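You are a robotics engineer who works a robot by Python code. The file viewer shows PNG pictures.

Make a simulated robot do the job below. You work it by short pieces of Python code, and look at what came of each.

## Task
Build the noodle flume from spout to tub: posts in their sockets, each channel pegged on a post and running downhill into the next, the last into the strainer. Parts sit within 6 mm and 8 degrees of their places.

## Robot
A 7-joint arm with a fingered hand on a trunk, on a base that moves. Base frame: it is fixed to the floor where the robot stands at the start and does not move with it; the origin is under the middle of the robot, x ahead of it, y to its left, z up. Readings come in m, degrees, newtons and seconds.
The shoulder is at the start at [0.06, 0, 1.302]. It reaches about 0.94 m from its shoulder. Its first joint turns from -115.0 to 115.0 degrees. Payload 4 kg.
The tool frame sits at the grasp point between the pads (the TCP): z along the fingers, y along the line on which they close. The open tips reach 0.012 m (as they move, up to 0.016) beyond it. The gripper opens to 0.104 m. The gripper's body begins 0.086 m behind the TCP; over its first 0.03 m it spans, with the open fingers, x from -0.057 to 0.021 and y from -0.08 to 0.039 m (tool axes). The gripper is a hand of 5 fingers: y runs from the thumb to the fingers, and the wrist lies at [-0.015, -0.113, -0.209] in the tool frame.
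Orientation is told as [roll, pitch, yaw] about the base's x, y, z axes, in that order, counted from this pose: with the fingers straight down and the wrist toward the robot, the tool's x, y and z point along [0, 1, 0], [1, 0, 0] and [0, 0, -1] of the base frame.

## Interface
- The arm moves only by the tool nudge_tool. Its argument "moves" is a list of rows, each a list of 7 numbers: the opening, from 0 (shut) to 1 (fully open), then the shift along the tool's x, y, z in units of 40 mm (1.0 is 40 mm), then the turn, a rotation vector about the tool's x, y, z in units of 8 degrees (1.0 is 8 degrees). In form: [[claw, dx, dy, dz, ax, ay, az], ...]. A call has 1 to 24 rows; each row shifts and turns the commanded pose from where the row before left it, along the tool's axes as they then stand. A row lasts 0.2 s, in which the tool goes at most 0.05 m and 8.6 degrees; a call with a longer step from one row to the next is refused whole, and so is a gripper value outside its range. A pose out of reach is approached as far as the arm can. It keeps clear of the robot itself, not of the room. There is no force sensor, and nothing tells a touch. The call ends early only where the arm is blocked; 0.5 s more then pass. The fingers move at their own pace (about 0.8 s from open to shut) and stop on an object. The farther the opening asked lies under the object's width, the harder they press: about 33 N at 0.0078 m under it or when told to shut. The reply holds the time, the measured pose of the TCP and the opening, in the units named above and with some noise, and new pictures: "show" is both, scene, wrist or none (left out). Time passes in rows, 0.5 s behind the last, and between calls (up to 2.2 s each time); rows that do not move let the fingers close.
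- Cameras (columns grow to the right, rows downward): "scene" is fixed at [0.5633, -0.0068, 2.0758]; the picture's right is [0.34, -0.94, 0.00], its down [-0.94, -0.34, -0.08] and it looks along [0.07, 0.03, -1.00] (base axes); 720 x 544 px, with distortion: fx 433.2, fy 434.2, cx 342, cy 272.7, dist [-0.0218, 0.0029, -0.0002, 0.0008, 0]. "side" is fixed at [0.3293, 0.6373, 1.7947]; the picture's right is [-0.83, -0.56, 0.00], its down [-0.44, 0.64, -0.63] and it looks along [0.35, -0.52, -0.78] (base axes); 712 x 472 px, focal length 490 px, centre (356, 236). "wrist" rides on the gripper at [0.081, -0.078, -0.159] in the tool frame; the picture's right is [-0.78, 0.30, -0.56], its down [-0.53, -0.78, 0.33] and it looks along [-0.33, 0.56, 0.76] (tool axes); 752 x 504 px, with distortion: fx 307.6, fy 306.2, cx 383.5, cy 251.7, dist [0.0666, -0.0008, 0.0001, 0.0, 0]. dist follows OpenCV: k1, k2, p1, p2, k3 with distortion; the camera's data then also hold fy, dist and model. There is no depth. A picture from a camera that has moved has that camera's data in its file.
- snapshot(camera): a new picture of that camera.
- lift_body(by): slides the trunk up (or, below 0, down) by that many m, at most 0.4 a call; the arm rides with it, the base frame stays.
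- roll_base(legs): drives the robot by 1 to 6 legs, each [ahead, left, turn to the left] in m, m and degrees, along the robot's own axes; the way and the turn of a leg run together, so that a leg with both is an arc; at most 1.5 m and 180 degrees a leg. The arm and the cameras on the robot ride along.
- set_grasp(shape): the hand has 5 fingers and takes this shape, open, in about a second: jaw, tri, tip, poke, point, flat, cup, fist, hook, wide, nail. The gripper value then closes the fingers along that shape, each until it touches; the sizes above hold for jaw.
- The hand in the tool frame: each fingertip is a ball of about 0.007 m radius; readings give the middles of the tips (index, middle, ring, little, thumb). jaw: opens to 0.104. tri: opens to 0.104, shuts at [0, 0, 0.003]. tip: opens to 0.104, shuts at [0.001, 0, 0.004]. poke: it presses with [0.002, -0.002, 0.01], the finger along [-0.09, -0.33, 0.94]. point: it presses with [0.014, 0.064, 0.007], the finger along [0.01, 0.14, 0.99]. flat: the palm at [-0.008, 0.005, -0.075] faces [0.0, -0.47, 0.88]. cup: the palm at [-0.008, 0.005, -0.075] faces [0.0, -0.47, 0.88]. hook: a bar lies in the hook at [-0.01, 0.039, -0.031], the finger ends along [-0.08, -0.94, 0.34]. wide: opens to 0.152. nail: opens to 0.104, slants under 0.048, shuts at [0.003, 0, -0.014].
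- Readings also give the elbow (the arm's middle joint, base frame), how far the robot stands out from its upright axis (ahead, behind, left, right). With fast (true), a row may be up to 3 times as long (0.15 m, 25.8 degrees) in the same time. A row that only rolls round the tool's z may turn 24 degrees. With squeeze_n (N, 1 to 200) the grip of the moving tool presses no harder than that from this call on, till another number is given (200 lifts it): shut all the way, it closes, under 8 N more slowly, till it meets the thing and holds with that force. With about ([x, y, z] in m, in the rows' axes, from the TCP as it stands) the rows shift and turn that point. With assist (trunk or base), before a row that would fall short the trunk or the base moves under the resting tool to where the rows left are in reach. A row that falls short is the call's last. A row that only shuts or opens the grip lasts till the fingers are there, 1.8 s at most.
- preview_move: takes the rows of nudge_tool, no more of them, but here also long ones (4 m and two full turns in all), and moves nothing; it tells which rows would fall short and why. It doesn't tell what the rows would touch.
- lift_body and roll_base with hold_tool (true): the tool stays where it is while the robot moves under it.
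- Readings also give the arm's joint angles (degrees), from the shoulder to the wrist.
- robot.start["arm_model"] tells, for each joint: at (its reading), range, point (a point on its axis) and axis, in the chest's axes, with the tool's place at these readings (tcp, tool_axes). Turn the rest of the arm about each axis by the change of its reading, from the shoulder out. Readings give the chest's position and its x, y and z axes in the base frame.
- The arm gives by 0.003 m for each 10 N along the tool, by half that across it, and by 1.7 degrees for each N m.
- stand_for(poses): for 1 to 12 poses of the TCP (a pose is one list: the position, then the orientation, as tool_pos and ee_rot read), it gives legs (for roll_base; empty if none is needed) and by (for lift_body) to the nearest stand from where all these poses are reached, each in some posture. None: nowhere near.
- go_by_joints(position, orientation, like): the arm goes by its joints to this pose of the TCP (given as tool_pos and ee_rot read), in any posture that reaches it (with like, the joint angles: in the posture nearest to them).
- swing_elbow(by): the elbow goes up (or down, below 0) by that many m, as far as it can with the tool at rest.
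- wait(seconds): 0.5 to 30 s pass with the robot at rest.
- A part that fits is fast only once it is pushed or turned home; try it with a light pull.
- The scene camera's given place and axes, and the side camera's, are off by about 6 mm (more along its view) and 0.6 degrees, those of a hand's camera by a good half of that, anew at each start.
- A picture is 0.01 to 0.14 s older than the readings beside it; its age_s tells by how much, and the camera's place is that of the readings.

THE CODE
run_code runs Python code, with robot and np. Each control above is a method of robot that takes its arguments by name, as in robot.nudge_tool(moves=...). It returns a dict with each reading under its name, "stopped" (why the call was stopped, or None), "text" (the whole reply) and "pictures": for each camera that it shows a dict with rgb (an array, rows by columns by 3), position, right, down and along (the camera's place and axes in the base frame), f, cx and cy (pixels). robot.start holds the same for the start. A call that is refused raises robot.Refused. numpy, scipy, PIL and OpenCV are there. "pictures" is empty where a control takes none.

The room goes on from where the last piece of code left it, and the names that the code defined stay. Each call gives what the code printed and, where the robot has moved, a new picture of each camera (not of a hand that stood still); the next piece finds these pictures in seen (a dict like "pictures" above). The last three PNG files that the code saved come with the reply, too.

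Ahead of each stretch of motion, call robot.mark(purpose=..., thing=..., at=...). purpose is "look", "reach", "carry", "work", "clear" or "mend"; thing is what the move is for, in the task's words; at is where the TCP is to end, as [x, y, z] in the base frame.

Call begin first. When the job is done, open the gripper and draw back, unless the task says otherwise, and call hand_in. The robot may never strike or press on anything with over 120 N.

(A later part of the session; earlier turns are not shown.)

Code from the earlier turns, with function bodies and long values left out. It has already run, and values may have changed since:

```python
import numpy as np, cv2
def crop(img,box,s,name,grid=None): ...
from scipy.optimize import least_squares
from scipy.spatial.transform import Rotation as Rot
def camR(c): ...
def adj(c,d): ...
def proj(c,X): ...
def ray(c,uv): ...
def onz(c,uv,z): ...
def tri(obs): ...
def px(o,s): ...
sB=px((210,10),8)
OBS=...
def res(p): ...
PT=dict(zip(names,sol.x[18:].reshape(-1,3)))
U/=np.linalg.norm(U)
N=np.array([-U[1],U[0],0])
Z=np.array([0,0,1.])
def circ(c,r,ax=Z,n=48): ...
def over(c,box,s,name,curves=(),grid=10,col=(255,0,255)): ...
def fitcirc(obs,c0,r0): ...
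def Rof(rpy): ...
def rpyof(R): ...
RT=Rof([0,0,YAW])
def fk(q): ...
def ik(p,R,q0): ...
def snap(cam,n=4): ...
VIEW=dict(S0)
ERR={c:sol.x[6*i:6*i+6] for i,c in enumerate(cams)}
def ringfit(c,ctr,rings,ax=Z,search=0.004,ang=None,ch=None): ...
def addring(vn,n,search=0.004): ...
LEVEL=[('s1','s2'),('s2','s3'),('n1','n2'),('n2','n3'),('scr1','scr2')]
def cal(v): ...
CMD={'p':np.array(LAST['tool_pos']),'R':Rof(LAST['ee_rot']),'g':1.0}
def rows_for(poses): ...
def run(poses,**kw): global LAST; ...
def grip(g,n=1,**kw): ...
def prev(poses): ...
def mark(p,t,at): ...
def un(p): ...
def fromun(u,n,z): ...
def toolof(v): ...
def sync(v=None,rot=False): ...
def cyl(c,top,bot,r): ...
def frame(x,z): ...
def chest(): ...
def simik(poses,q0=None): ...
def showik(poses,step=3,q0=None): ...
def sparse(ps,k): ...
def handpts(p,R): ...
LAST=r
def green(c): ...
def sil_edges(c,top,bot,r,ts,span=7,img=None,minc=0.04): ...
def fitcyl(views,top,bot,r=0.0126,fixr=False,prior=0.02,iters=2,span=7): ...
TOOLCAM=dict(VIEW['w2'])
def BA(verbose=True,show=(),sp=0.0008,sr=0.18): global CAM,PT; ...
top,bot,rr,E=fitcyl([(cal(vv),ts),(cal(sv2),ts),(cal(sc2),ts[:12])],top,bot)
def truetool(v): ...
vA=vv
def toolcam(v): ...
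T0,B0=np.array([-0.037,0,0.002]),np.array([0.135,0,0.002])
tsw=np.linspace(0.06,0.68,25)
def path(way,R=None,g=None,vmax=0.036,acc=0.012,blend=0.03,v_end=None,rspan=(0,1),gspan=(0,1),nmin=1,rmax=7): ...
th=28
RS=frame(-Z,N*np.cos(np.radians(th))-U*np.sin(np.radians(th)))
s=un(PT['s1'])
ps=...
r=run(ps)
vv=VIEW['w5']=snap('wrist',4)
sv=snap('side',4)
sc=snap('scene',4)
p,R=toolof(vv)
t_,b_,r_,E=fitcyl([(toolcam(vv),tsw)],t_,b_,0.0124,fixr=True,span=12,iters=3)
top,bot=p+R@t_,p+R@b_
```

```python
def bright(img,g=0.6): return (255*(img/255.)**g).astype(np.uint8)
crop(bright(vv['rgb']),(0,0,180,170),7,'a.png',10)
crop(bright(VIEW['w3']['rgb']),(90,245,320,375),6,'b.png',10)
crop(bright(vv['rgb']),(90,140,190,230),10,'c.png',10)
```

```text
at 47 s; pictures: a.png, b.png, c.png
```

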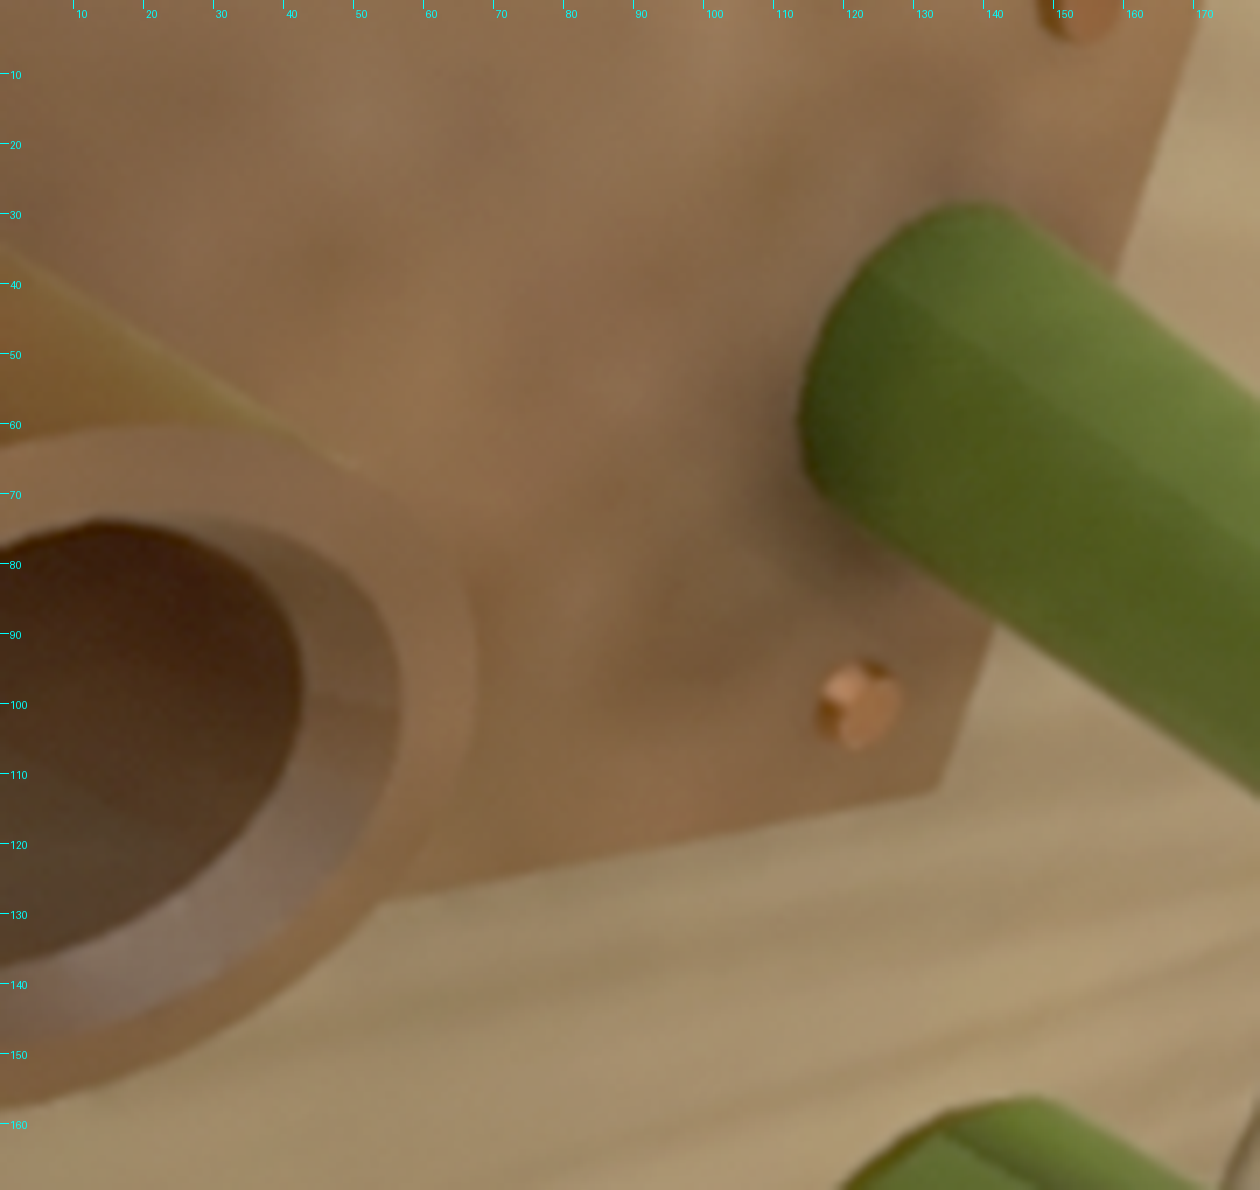

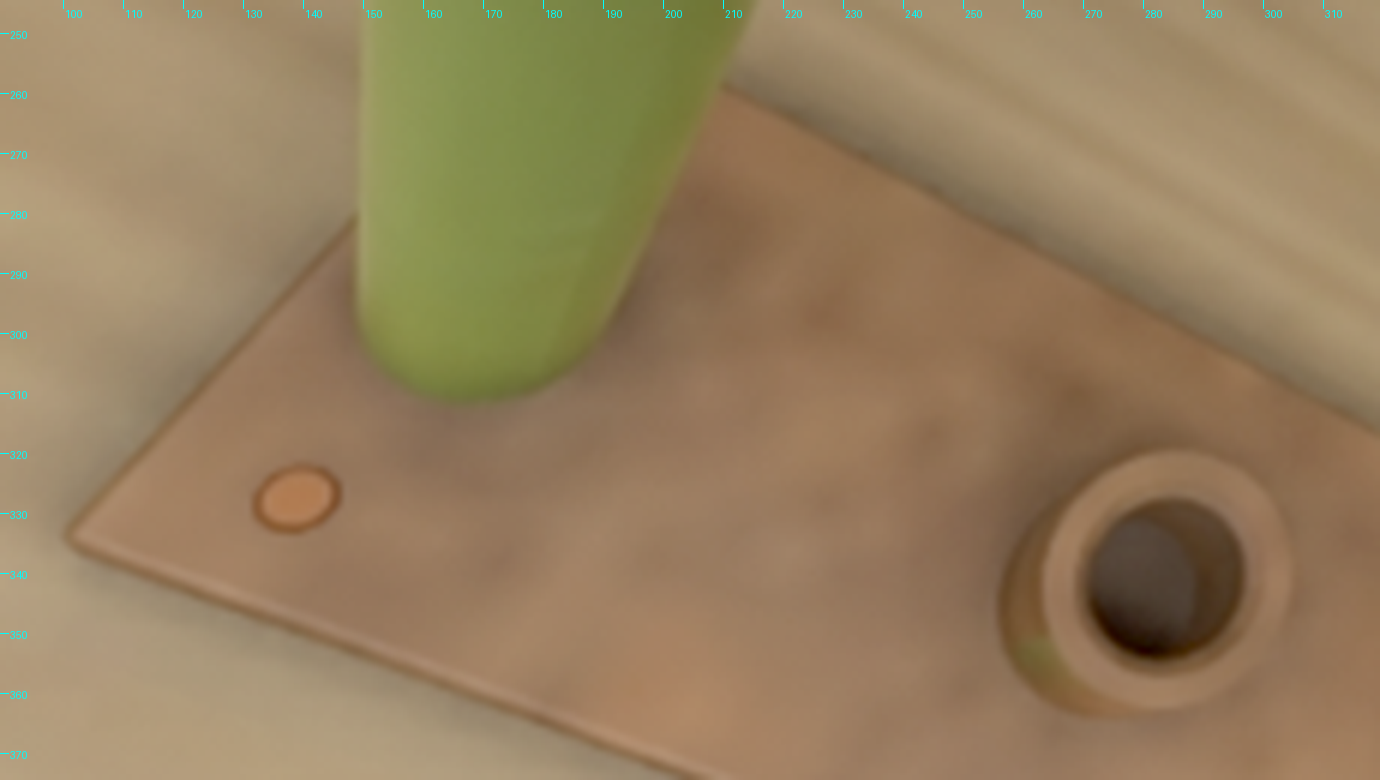

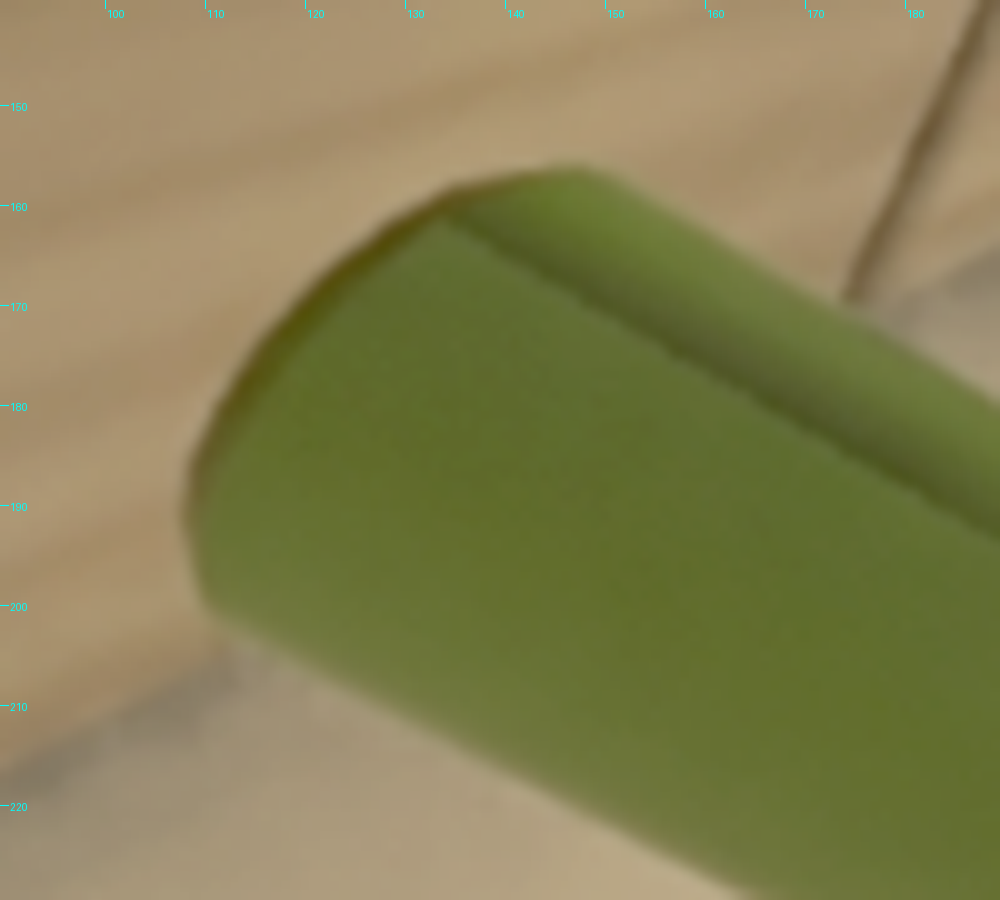

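```python
a=px((0,0),7); c=cal(vv); zs=PT['s1'][2]
inner=[a(402,700),a(390,630),a(330,555),a(230,517),a(330,880),a(220,975),a(100,1025),a(10,1038),a(100,520),a(2,549)]
outer=[a(478,680),a(380,903),a(200,1035),a(2,1110),a(160,424),a(2,446)]
def fit2(c,inner,outer,z,c0):
    def f(p): return np.array([np.linalg.norm(onz(c,uv,z)[:2]-p[:2])-p[2] for uv in inner]+[np.linalg.norm(onz(c,uv,z)[:2]-p[:2])-p[3] for uv in outer])*1000
    s=least_squares(f,np.r_[c0[:2],0.015,0.02]); return np.r_[s.x[:2],z],s.x[2:],np.std(s.fun)
o,rs,e=fit2(c,inner,outer,zs,PT['s1']); print(un(o),rs,e)
OBS['s1']['w5']=tuple(proj(c,o))
o3,r3,_=ringfit(cal(VIEW['w3']),PT['s1'],[(0.0203,-1)],search=0.002); print(un(o3),r3)
OBS['n4']={'scene':sB(402,545),'w5':a(860,706)}
OBS['n1']['w5']=a(1078,-8); OBS['n1']['w3']=px((90,245),6)(297,499)
OBS['rc2']={'scene':sB(388,491),'w5':a(938,790)}
LEVEL+= [('n4','n1'),('rc2','railc')]
VIEW['scene5']=sc; VIEW['side5']=sv
OBS['pT5']={'scene':px((235,30),9)(329,303),'side':px((110,190),9)(214,303)}
BA(show=['s1','s2','s3','n1','n4','rc2','pT5','pM','pS'])
c=cal(vv); o,rs,e=fit2(c,inner,outer,PT['s1'][2],PT['s1']); print(un(o),rs,e)
p,R=truetool(vv); print('true tool',un(p),un(toolof(vv)[0]),un(np.array(LAST['tool_pos'])))
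top,bot,r_,E=fitcyl([(c,tsw),(cal(sv),np.r_[np.linspace(0.05,0.2,6),np.linspace(0.85,0.95,3)])],top,bot,0.0124,span=8,iters=3)
print(un(PT['pT5']))
over(c,(0,40,460,420),3,'a.png',cyl(c,top,bot,r_)+[circ(PT['s1'],rs[0]),circ(PT['s1'],rs[1])],grid=20)
over(cal(sv),(110,190,230,310),9,'b.png',cyl(cal(sv),top,bot,r_)+[circ(PT['s1'],0.0135)])
```

```text
[0.0056 0.93   0.8432] [0.016  0.0206] 0.2134104154346121
[0.0009 0.9314 0.8432] [np.float64(0.0212)]
cost 26.2 283
wrist err [ 0.0019  0.0004  0.0099 -0.0005  0.0048  0.0007]
w1 [ 0.1 -0.2 -0.1  2.2  1.7 -1.3]
w2 [ 0.1 -0.5  0.1  2.1  0.7 -1.1]
w3 [ 0.1  0.1  0.6  1.5 -1.2  2. ]
w4 [ 0.1  0.6 -0.4 -2.9 -1.5 -0.4]
w5 [ 0.  -0.3  0.1 -2.4  0.8  0.5]
s1 [0.0013 0.9321 0.8424] {'scene': (0.0, -0.2), 'side': (-0.1, -0.1), 'w3': (0.2, -0.1), 'w5': (-0.0, -0.2)}
s2 [0.2193 0.9325 0.8423] {'scene': (0.1, -0.1), 'side': (0.1, -0.3), 'w1': (-0.2, -0.1), 'w2': (-0.1, -0.2), 'w3': (0.0, 0.2)}
s3 [0.437  0.933  0.8424] {'scene': (0.2, 0.2), 'side': (0.1, -0.2), 'wrist': (-0.1, -0.1), 'w1': (-0.2, 0.1), 'w2': (-0.1, -0.2), 'w3': (-0.3, -0.1)}
n1 [-0.1133  0.8971  0.8132] {'scene': (0.0, 0.1), 'side': (0.1, 0.4), 'w3': (0.1, 0.0), 'w5': (-0.0, 0.2)}
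n4 [-0.1144  0.9673  0.8131] {'scene': (0.2, 0.1), 'w5': (0.2, 0.0)}
rc2 [-0.1329  0.9813  0.8122] {'scene': (-0.2, 0.1), 'w5': (-0.1, 0.1)}
pT5 [-0.0024  0.9346  1.0501] {'scene': (-0.0, -0.0), 'side': (0.0, 0.0)}
pM [0.3329 0.6522 0.9485] {'scene': (0.1, -0.0), 'side': (0.1, 0.0), 'w1': (-0.0, 0.1), 'w2': (-0.0, -0.1)}
pS [0.4079 0.6522 0.9177] {'scene': (-0.0, 0.0), 'side': (0.1, 0.0), 'wrist': (0.0, 0.1), 'w1': (-0.0, -0.1), 'w2': (-0.0, -0.1)}
[0.0012 0.9322 0.8424] [0.0163 0.021 ] 0.21695201899037725
true tool [-0.0014  0.9315  1.0089] [-0.0015  0.9314  1.0087] [-0.0013  0.9294  1.0096]
cyl [50, 10] rms 0.57 r 0.0123 top [-0.0025  0.9363  1.0459] bot [-0.0052  0.9381  0.8736]
[-0.0024  0.9346  1.0501]
at 47 s; pictures: a.png, b.png
```

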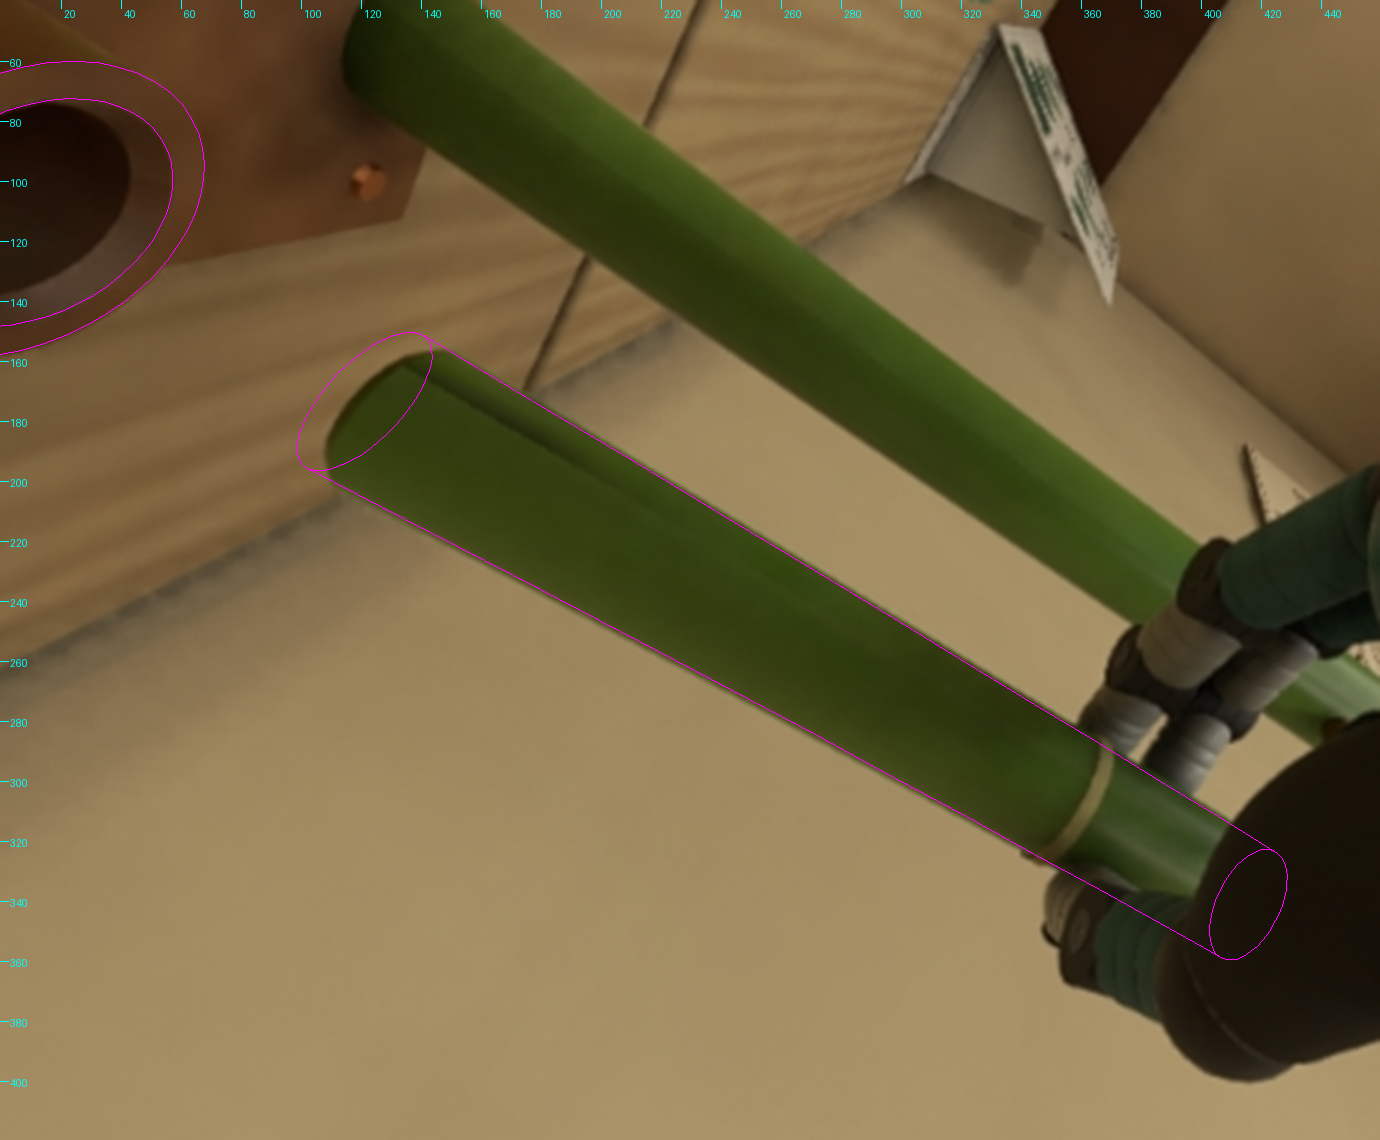

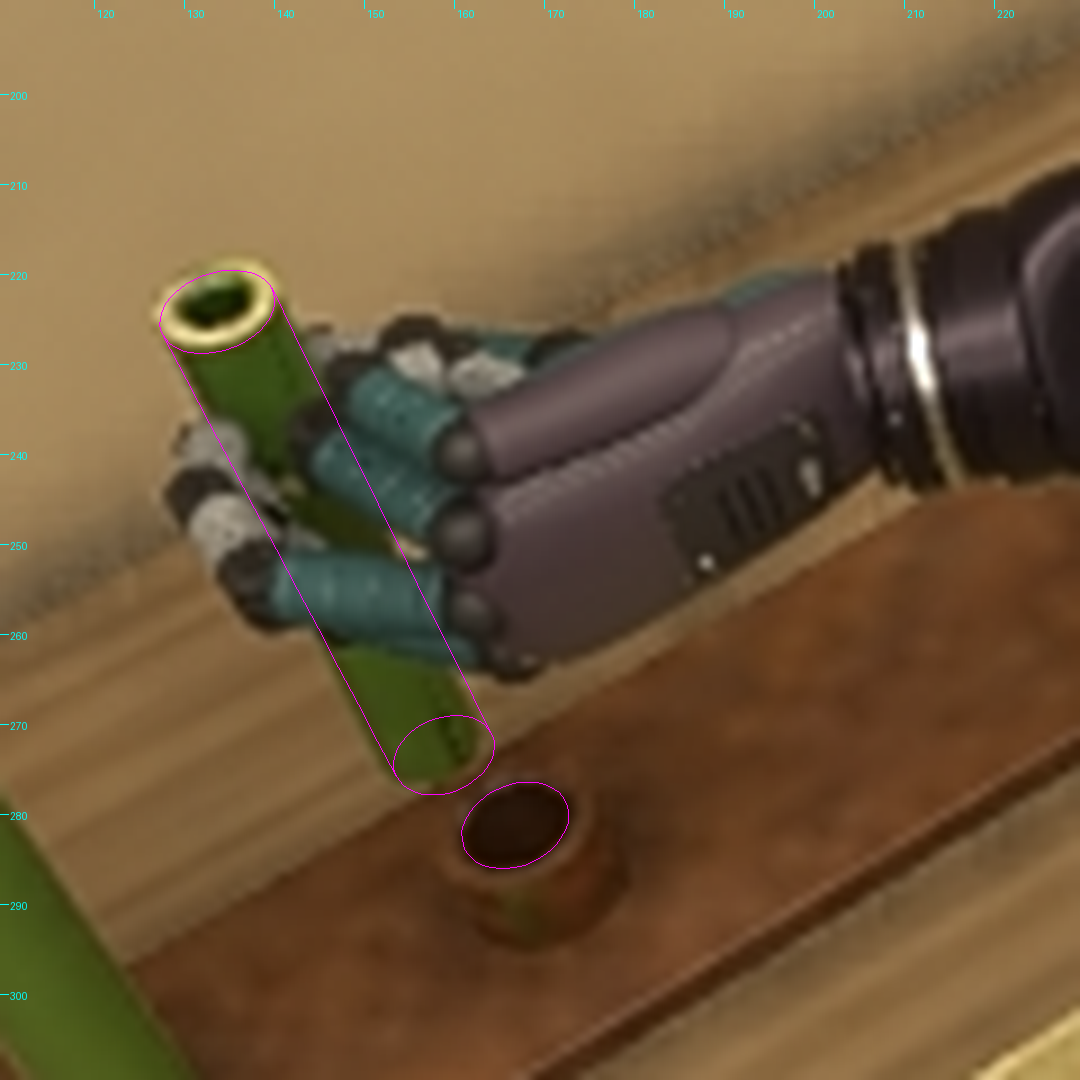

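```python
def align(a,b):
    a=a/np.linalg.norm(a); b=b/np.linalg.norm(b); v=np.cross(a,b); s=np.linalg.norm(v)
    return Rot.from_rotvec(v/max(s,1e-12)*np.arctan2(s,a@b)).as_matrix()
def moved(Rd,frm,to,p_true):
    """new commanded pose when the held thing is turned by Rd and its point frm goes to 'to'"""
    return CMD['p']+(to+Rd@(p_true-frm)-p_true), Rd@CMD['R']
foot=fromun(-0.0062,0.9388,0.877); topp=fromun(-0.0023,0.9355,1.049)
Rd=align(topp-foot,Z)
q,Q=moved(Rd,foot,PT['s1']+[0,0,0.006],p)
run(path([q],Q,acc=0.006))
vv=snap('wrist',4); sv=snap('side',4); sc=snap('scene',4); c=cal(vv)
p,R=toolof(vv); print(un(p))
top,bot=PT['s1']+[0,0,0.178],PT['s1']+[0,0,0.006]
over(c,(0,60,240,280),6,'a.png',cyl(c,top,bot,0.0123)+[circ(PT['s1'],rs[0]),circ(PT['s1'],rs[1])],grid=20)
over(cal(sv),(120,210,200,310),11,'b.png',cyl(cal(sv),top,bot,0.0123)+[circ(PT['s1'],0.0135)])
_=fitcyl([(c,tsw),(cal(sv),np.r_[np.linspace(0.05,0.2,6),np.linspace(0.85,0.95,3)])],top,bot,0.0124,span=8,iters=3)
```

```text
t 48.2 rows 4 un [0.0055 0.9261 0.9813] err mm [ 0.8 -0.5  1.7] rot [-88.4, 0.4, 103.2] cmd [-88.4   0.6 103.1] w 0.02 q [-38.1, 100.5, -47.4, 58.8, -11.9, -84.8, -41.1]
[0.0047 0.9258 0.9807]
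cyl [49, 13] rms 0.81 r 0.0124 top [0.0026 0.9311 1.0204] bot [0.0027 0.9317 0.8484]
at 48 s; pictures: scene, wrist, side, a.png, b.png
```

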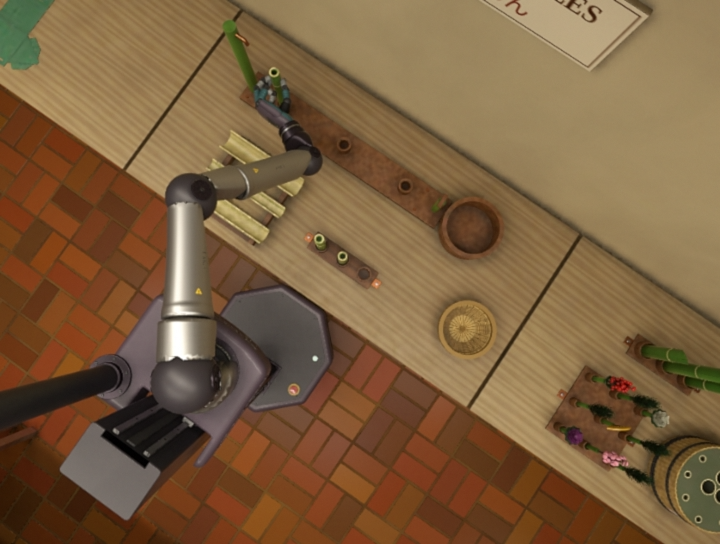

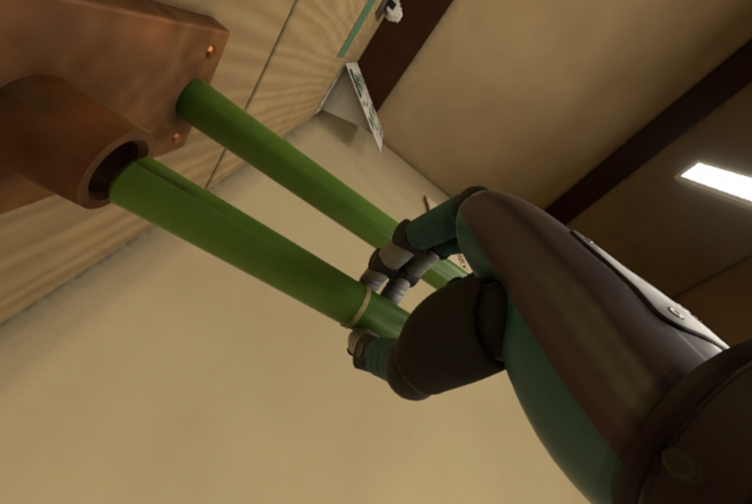

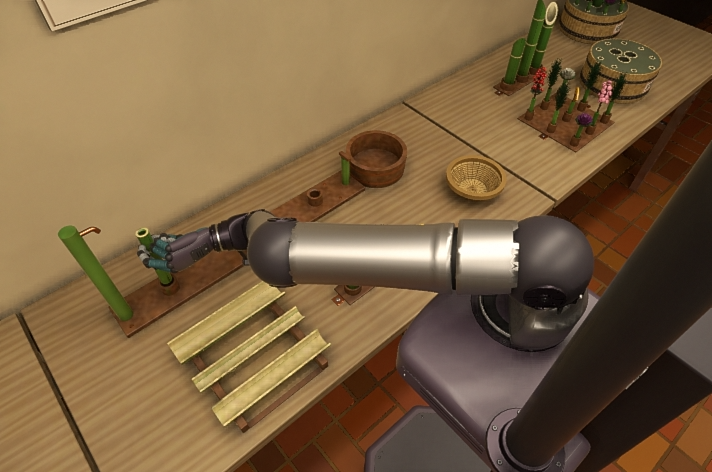

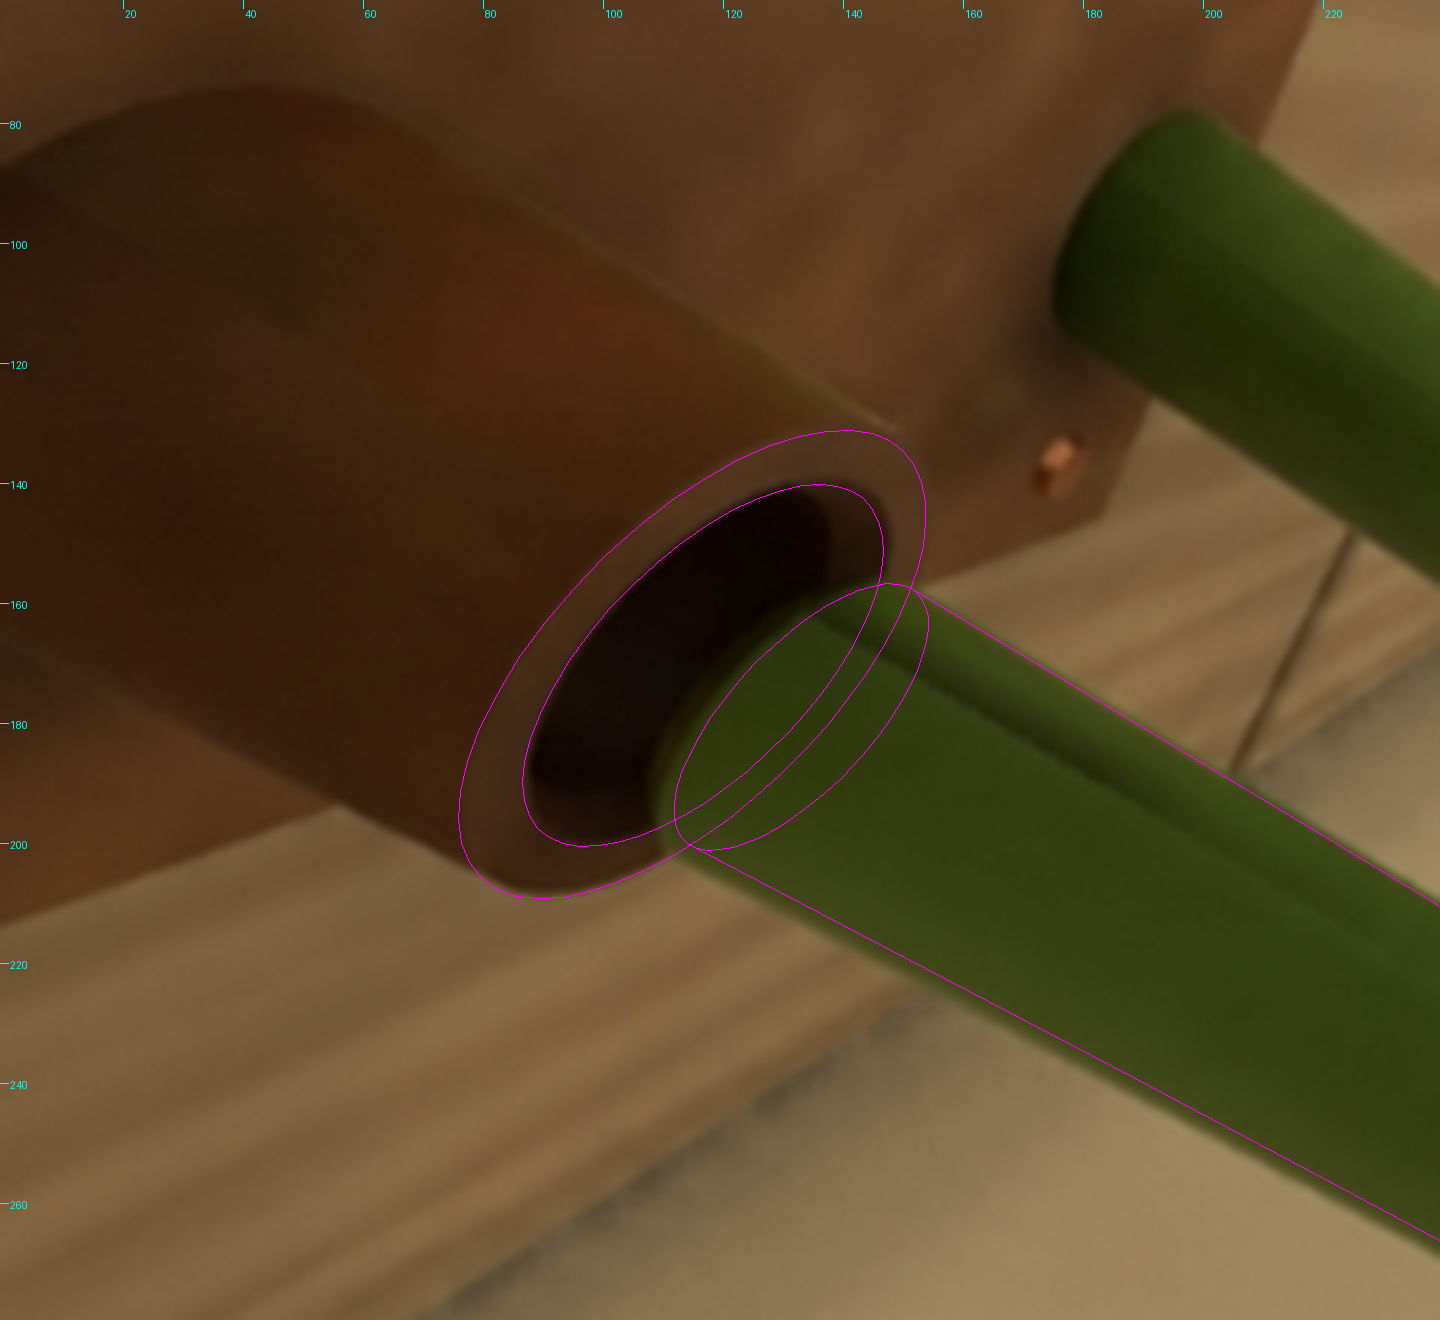

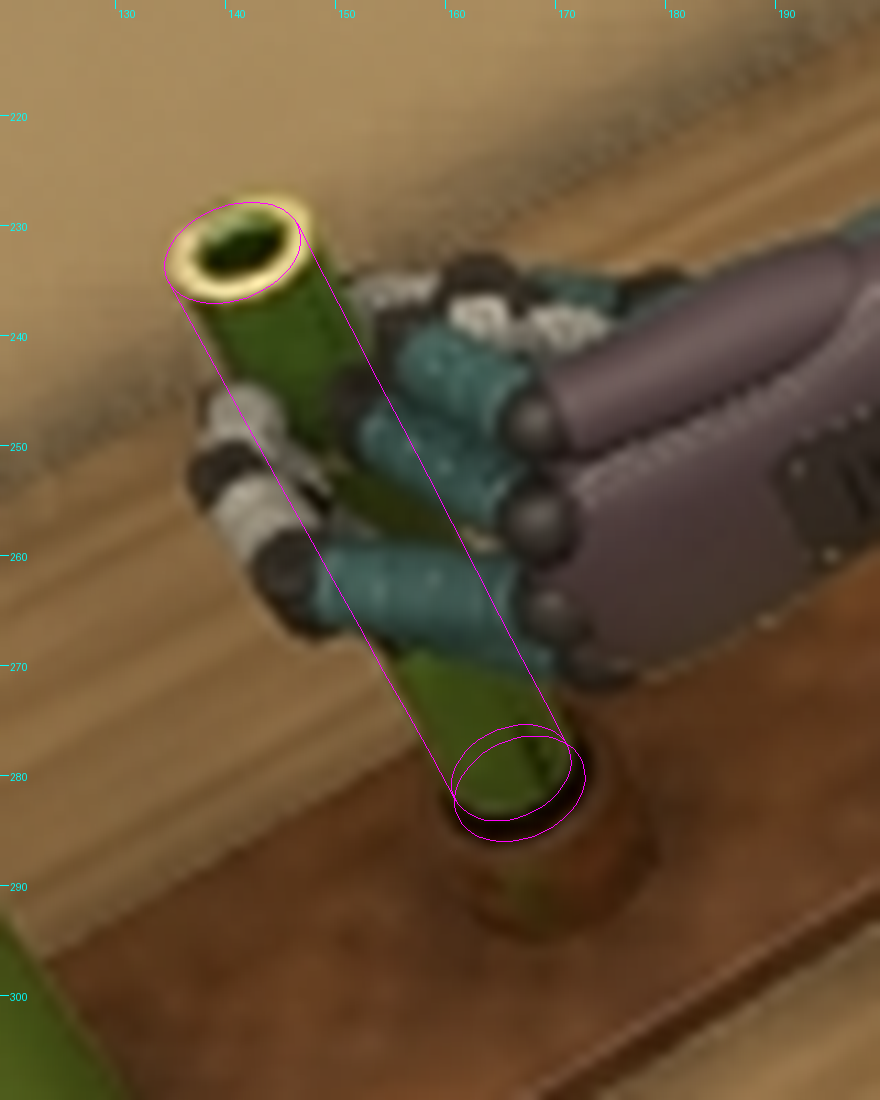

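```python
mark('work','tall post',CMD['p']-[0,0,0.037])
q=CMD['p']-0.0007*U-0.0004*N
r=run(path([q-[0,0,0.006],q-[0,0,0.037]],vmax=0.008,acc=0.004,blend=0.003)); print(r['fingertips'])
vv=snap('wrist',4); sv=snap('side',4); sc=snap('scene',4); c=cal(vv)
p,R=toolof(vv); print(un(p))
def posttop(guess,views):
    obs=[]
    for c in views:
        o,rr_,s_=ringfit(c,guess,[(0.0075,1),(0.0128,-1)],search=0.008); obs.append((c,proj(c,o))); print(c['name'],un(o),s_)
    return tri(obs)
tp=posttop(PT['s1']+[0,0,0.142],[cal(sv),cal(sc)]); print('top',un(tp))
over(c,(60,100,460,400),3,'a.png',cyl(c,PT['s1']+[0,0,0.142],PT['s1']-[0,0,0.03],0.0123)+[circ(PT['s1'],rs[0]),circ(PT['s1'],rs[1])],grid=20)
```

```text
t 49.7 rows 6 un [0.0044 0.9254 0.946 ] err mm [ 0.3 -0.8  3.4] rot [-88.7, 0.3, 103.3] cmd [-88.4   0.6 103.1] w 0.0195 q [-35.6, 105.2, -46.3, 52.1, -11.0, -82.7, -43.2]
[[0.0086, 0.0151, 0.0043], [-0.01, 0.0161, 0.0042], [-0.0249, -0.0042, -0.0646], [-0.0374, -0.0048, -0.0716], [-0.0004, -0.0189, 0.0024]]
[0.0044 0.9255 0.9455]
side [0.0022 0.9342 0.9844] 12.58
scene [0.0005 0.9321 0.9844] 11.38
top [0.0019 0.931  0.9877]
at 50 s; pictures: scene, wrist, side, a.png
```

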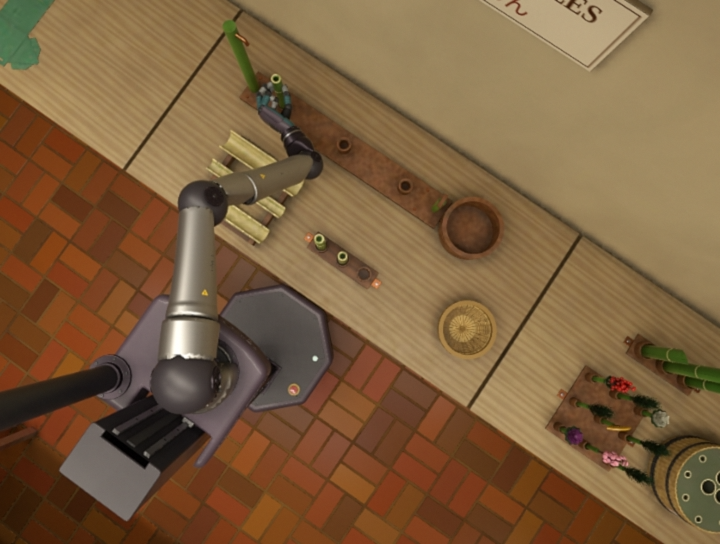

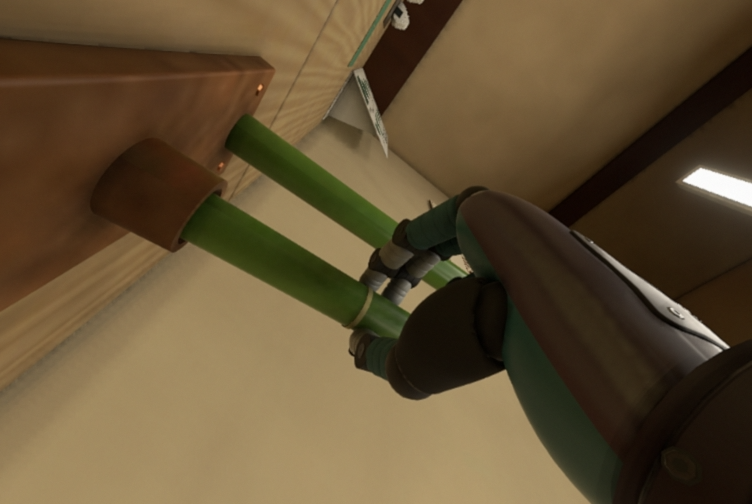

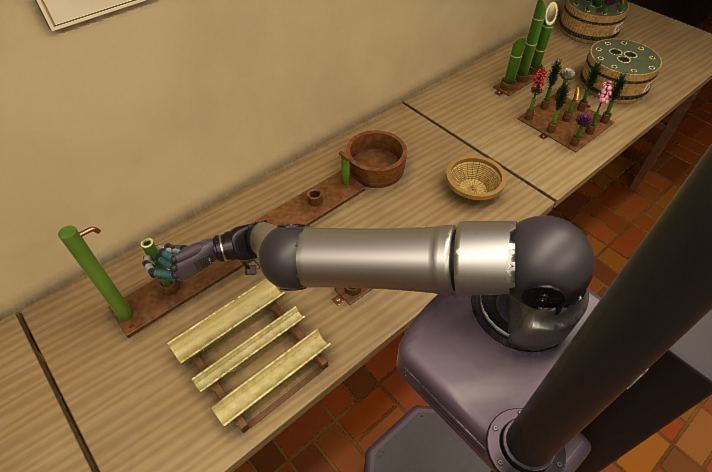

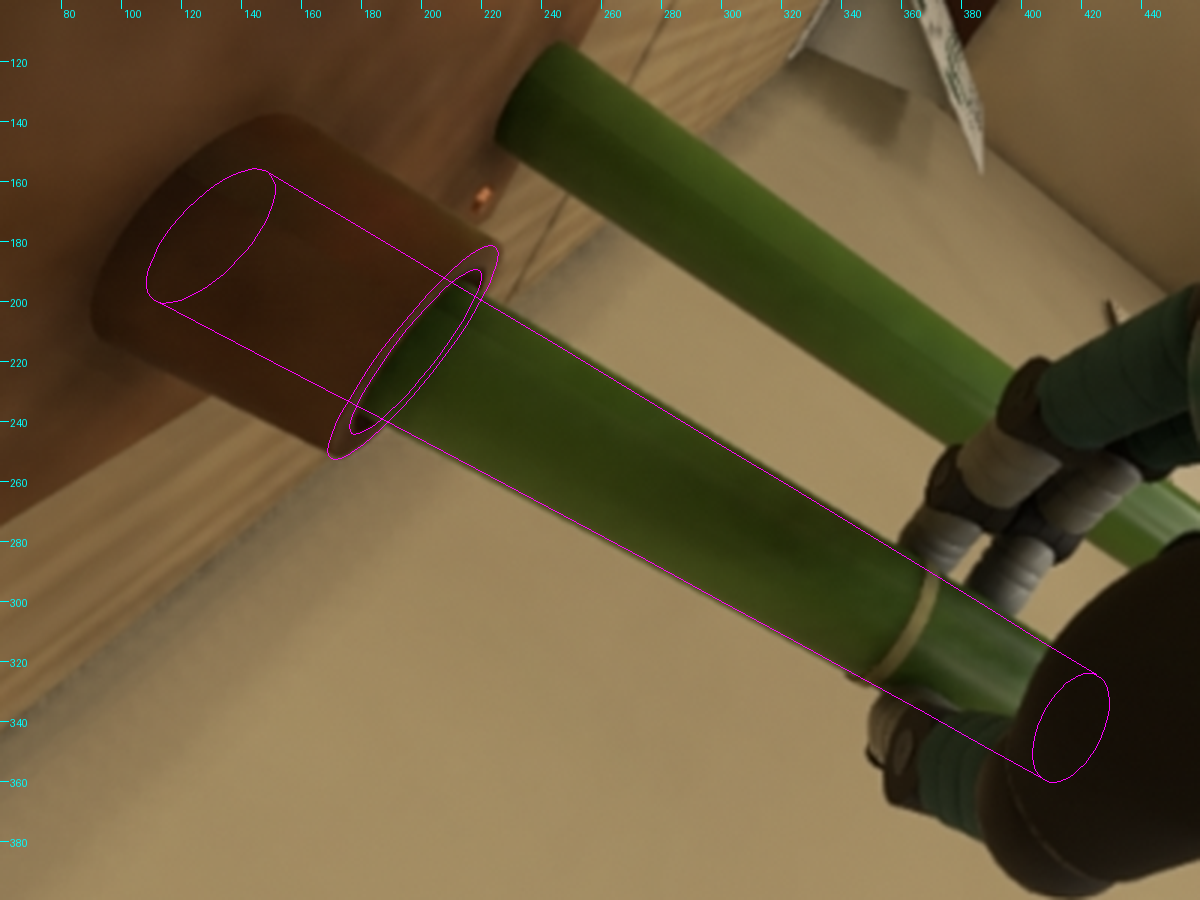

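```python
PT['qT']=tp
mark('clear','tall post',CMD['p']-0.06*CMD['R'][:,2])
save=dict(CMD); m=un(PT['pM'])
op=[(CMD['p'],CMD['R'],0.55)]
CMD['g']=0.55
back=CMD['p']-0.075*CMD['R'][:,2]+[0,0,0.03]
ps=path([back,fromun(0.17,0.78,1.06),fromun(m[0],m[1],1.05),fromun(m[0],m[1],0.99)],RT,0.55,blend=[0.04,0.08,0.04],rspan=(0.1,0.9),rmax=8.2)
CMD.update(save); print(len(ps)); prev(op+ps); showik(ps,4)
for p_,R_,_ in ps[::2]: print({k:un(v).round(2).tolist() for k,v in handpts(p_,R_).items() if k!='foot'})
```

```text
23
every row is in reach
fingertips at the last pose, as now bent (base frame): [[0.719, 0.11, 0.987], [0.716, 0.093, 0.987], [0.693, 0.083, 1.056], [0.689, 0.072, 1.062], [0.684, 0.111, 0.988]]
0 [-36. 105. -46.  54. -11. -84. -44.] 0.0 elbow [0.13 0.55 1.21] wrist [0.21 0.79 0.97]
4 [-44.  93. -39.  84.  -7. -92. -39.] 0.0 elbow [0.08 0.53 1.28] wrist [0.23 0.69 1.01]
8 [-45.  74. -31. 110.  -3. -85. -24.] 0.0 elbow [0.09 0.52 1.39] wrist [0.24 0.61 1.09]
12 [-41.  56. -27. 126.  -2. -68.  -9.] 0.0 elbow [0.14 0.5  1.5 ] wrist [0.26 0.56 1.17]
16 [-31.  42. -25. 134.  -8. -45.   8.] 0.0 elbow [0.21 0.48 1.56] wrist [0.3  0.54 1.23]
20 [-14.  41. -19. 134. -19. -33.  23.] 0.0 elbow [0.27 0.5  1.56] wrist [0.35 0.54 1.22]
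22 [-14.  47. -19. 132. -17. -37.  23.] 0.0 elbow [0.27 0.52 1.54] wrist [0.35 0.54 1.2 ]
{'tcp': [0.01, 0.92, 0.95], 'cam': [0.15, 0.81, 0.87], 'wrist': [0.2, 0.79, 0.97]}
{'tcp': [0.02, 0.89, 0.96], 'cam': [0.17, 0.78, 0.89], 'wrist': [0.22, 0.76, 0.98]}
{'tcp': [0.05, 0.85, 0.98], 'cam': [0.17, 0.71, 0.92], 'wrist': [0.23, 0.69, 1.01]}
{'tcp': [0.09, 0.83, 1.01], 'cam': [0.17, 0.66, 0.96], 'wrist': [0.23, 0.65, 1.05]}
{'tcp': [0.12, 0.81, 1.03], 'cam': [0.16, 0.62, 1.01], 'wrist': [0.24, 0.61, 1.09]}
{'tcp': [0.16, 0.78, 1.05], 'cam': [0.16, 0.59, 1.06], 'wrist': [0.24, 0.58, 1.13]}
{'tcp': [0.2, 0.76, 1.06], 'cam': [0.17, 0.57, 1.1], 'wrist': [0.26, 0.56, 1.17]}
{'tcp': [0.24, 0.73, 1.06], 'cam': [0.18, 0.56, 1.14], 'wrist': [0.27, 0.54, 1.2]}
{'tcp': [0.27, 0.7, 1.05], 'cam': [0.2, 0.56, 1.17], 'wrist': [0.3, 0.54, 1.23]}
{'tcp': [0.31, 0.67, 1.05], 'cam': [0.23, 0.57, 1.2], 'wrist': [0.33, 0.54, 1.25]}
{'tcp': [0.33, 0.65, 1.01], 'cam': [0.25, 0.57, 1.17], 'wrist': [0.35, 0.54, 1.22]}
{'tcp': [0.33, 0.65, 0.99], 'cam': [0.25, 0.57, 1.15], 'wrist': [0.35, 0.54, 1.2]}
at 50 s; pictures: scene, wrist, side
```

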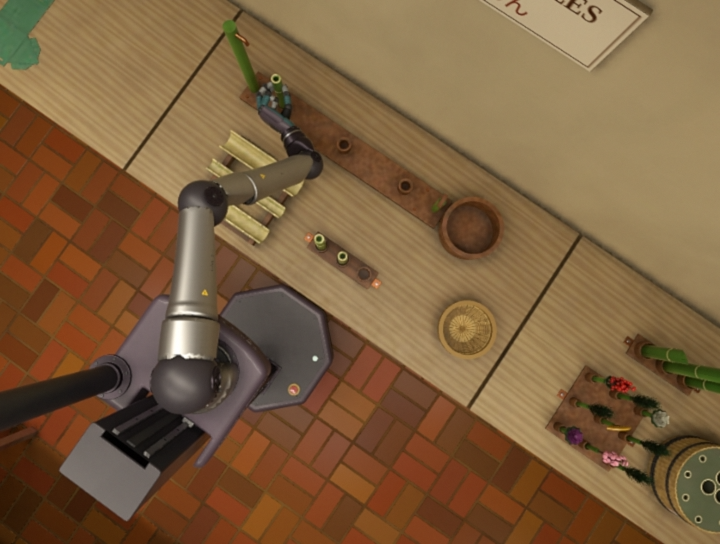

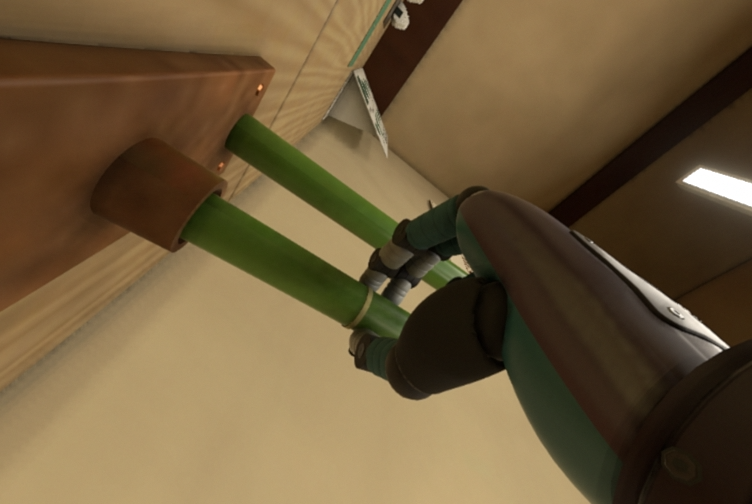

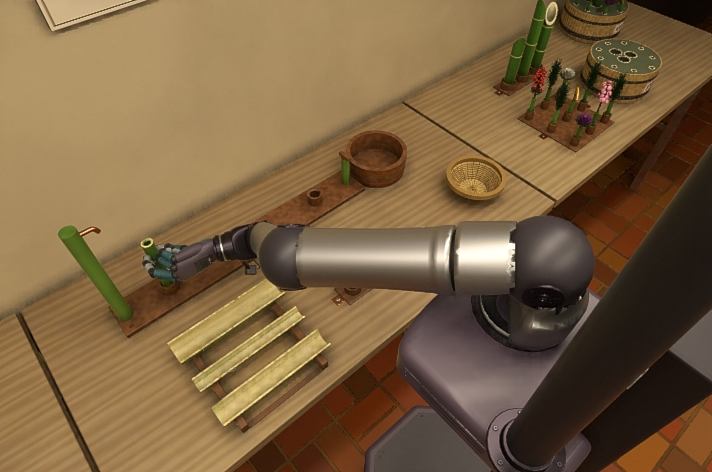

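```python
save=dict(CMD); CMD['g']=0.55
back=CMD['p']-0.045*CMD['R'][:,2]+[0,0,0.065]
ps=path([back,fromun(0.17,0.78,1.07),fromun(m[0],m[1],1.05),fromun(m[0],m[1],0.99)],RT,0.55,blend=[0.04,0.08,0.04],rspan=(0.1,0.9),rmax=8.2)
CMD.update(save); print(len(ps))
print([un(handpts(p_,R_)['cam']).round(3).tolist() for p_,R_,_ in ps[:8]])
mark('clear','tall post',back)
grip(0.55)
mark('reach','medium post',PT['pM']-[0,0,0.021])
run(ps)
r=robot.set_grasp(shape='tip'); LAST=r; CMD['g']=1.0; print(r['fingertips'],r['gripper_width'])
vv=VIEW['w6']=snap('wrist',4); sv=VIEW['side6']=snap('side',4); sc=VIEW['scene6']=snap('scene',4)
for n in ['pM','pS','s2','s3']: addring('w6',n,0.004)
print('tall top',un(posttop(tp,[cal(sv),cal(sc)])))
```

```text
23
[[0.152, 0.817, 0.874], [0.156, 0.808, 0.888], [0.163, 0.796, 0.908], [0.16, 0.765, 0.928], [0.159, 0.733, 0.947], [0.159, 0.703, 0.964], [0.159, 0.675, 0.982], [0.159, 0.651, 1.002]]
t 51.2 rows 1 un [0.0052 0.9257 0.9423] err mm [ 1.2 -0.5 -0.3] rot [-88.3, 0.5, 103.1] cmd [-88.4   0.6 103.1] w 0.0573 q [-35.6, 105.3, -46.3, 52.1, -11.1, -82.6, -43.2]
[[0.0081, 0.0348, 0.0039], [-0.0094, 0.0365, 0.0038], [-0.025, -0.0073, -0.0564], [-0.0366, -0.0078, -0.0621], [0.0004, -0.037, 0.003]]
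t 56.6 rows 23 un [0.3325 0.6505 0.9911] err mm [-0.4 -1.7  1.1] rot [-0.3, 0.0, -14.8] cmd [  0.    0.  -14.9] w 0.0573 q [-16.8, 47.5, -21.3, 132.8, -18.1, -37.6, 25.4]
[[0.0008, 0.0578, 0.0029], [-0.0098, -0.0024, -0.0445], [-0.0251, -0.0066, -0.0549], [-0.0366, -0.0078, -0.0621], [-0.0002, -0.059, 0.0016]] 0.099
w6 pM [ 0.1 -0.6  0. ] [np.float64(0.0087), np.float64(0.0128)] 12.42
w6 pS [-8.8 11.9  0. ] [np.float64(0.0017), np.float64(0.0185)] 2.12
w6 s2 [ 0.3 -1.7  0. ] [np.float64(0.0134)] 3.41
w6 s3 [-5.   0.9  0. ] [np.float64(0.0098)] 2.11
side [0.0022 0.9315 0.9877] 12.61
scene [0.0022 0.9309 0.9877] 11.23
tall top [0.0022 0.9308 0.9882]
at 59 s; pictures: scene, wrist, side
```

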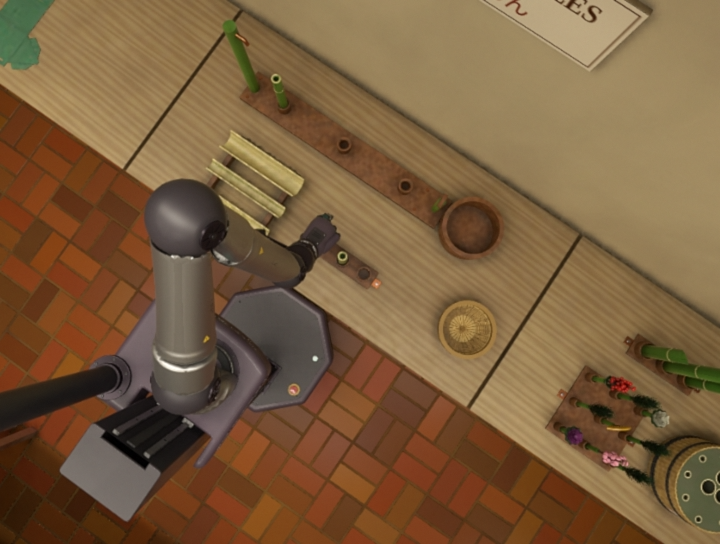

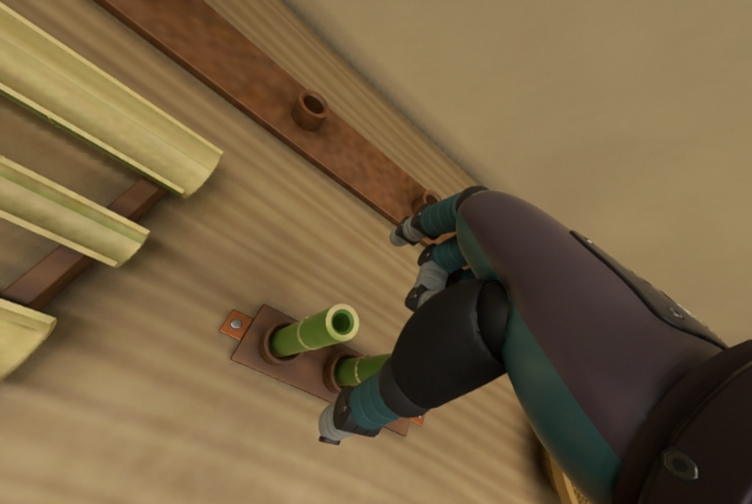

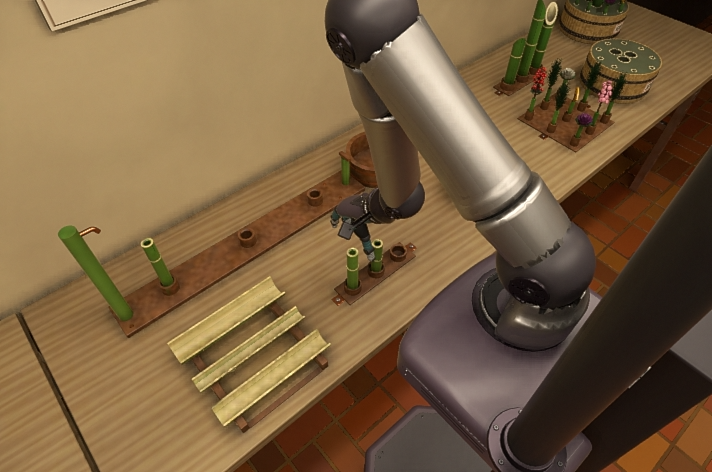

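```python
del OBS['pS']['w6'],OBS['s3']['w6']
OBS['scr1']['w6']=(235.4,324.6)
c=cal(vv); o,_,_=ringfit(c,PT['pM'],[(0.0086,1),(0.0126,-1)]); p,R=toolof(vv)
print(un(o),un(p),un(CMD['p']))
CMD['p']=p.copy()
g=o-[0,0,0.018]-0.0004*R[:,0]
mark('reach','medium post',g)
run(path([g+[0,0,0.03],g],RT,0.48,acc=0.008,gspan=(0,0.8)))
v1=snap('wrist',3); p1,R1=toolof(v1); o1,_,s_=ringfit(cal(v1),o,[(0.0086,1),(0.0126,-1)]); print('post top in tool',R1.T@(o1-p1),s_,LAST['fingertips'])
```

```text
[0.3331 0.6516 0.9485] [0.3329 0.6515 0.9899] [0.3329 0.6522 0.99  ]
t 60.5 rows 5 un [0.3341 0.651  0.9327] err mm [ 0.6 -0.5  2.2] rot [0.1, 0.2, -14.8] cmd [  0.    0.  -14.9] w 0.0477 q [-16.5, 60.5, -19.8, 127.8, -14.2, -45.1, 25.7]
post top in tool [ 0.0003 -0.     -0.0167] 6.88 [[0.0004, 0.0303, 0.0035], [-0.0082, -0.0041, -0.047], [-0.0251, -0.0066, -0.0549], [-0.0366, -0.0078, -0.0621], [-0.0001, -0.0317, 0.0025]]
at 60 s; pictures: scene, wrist, side
```

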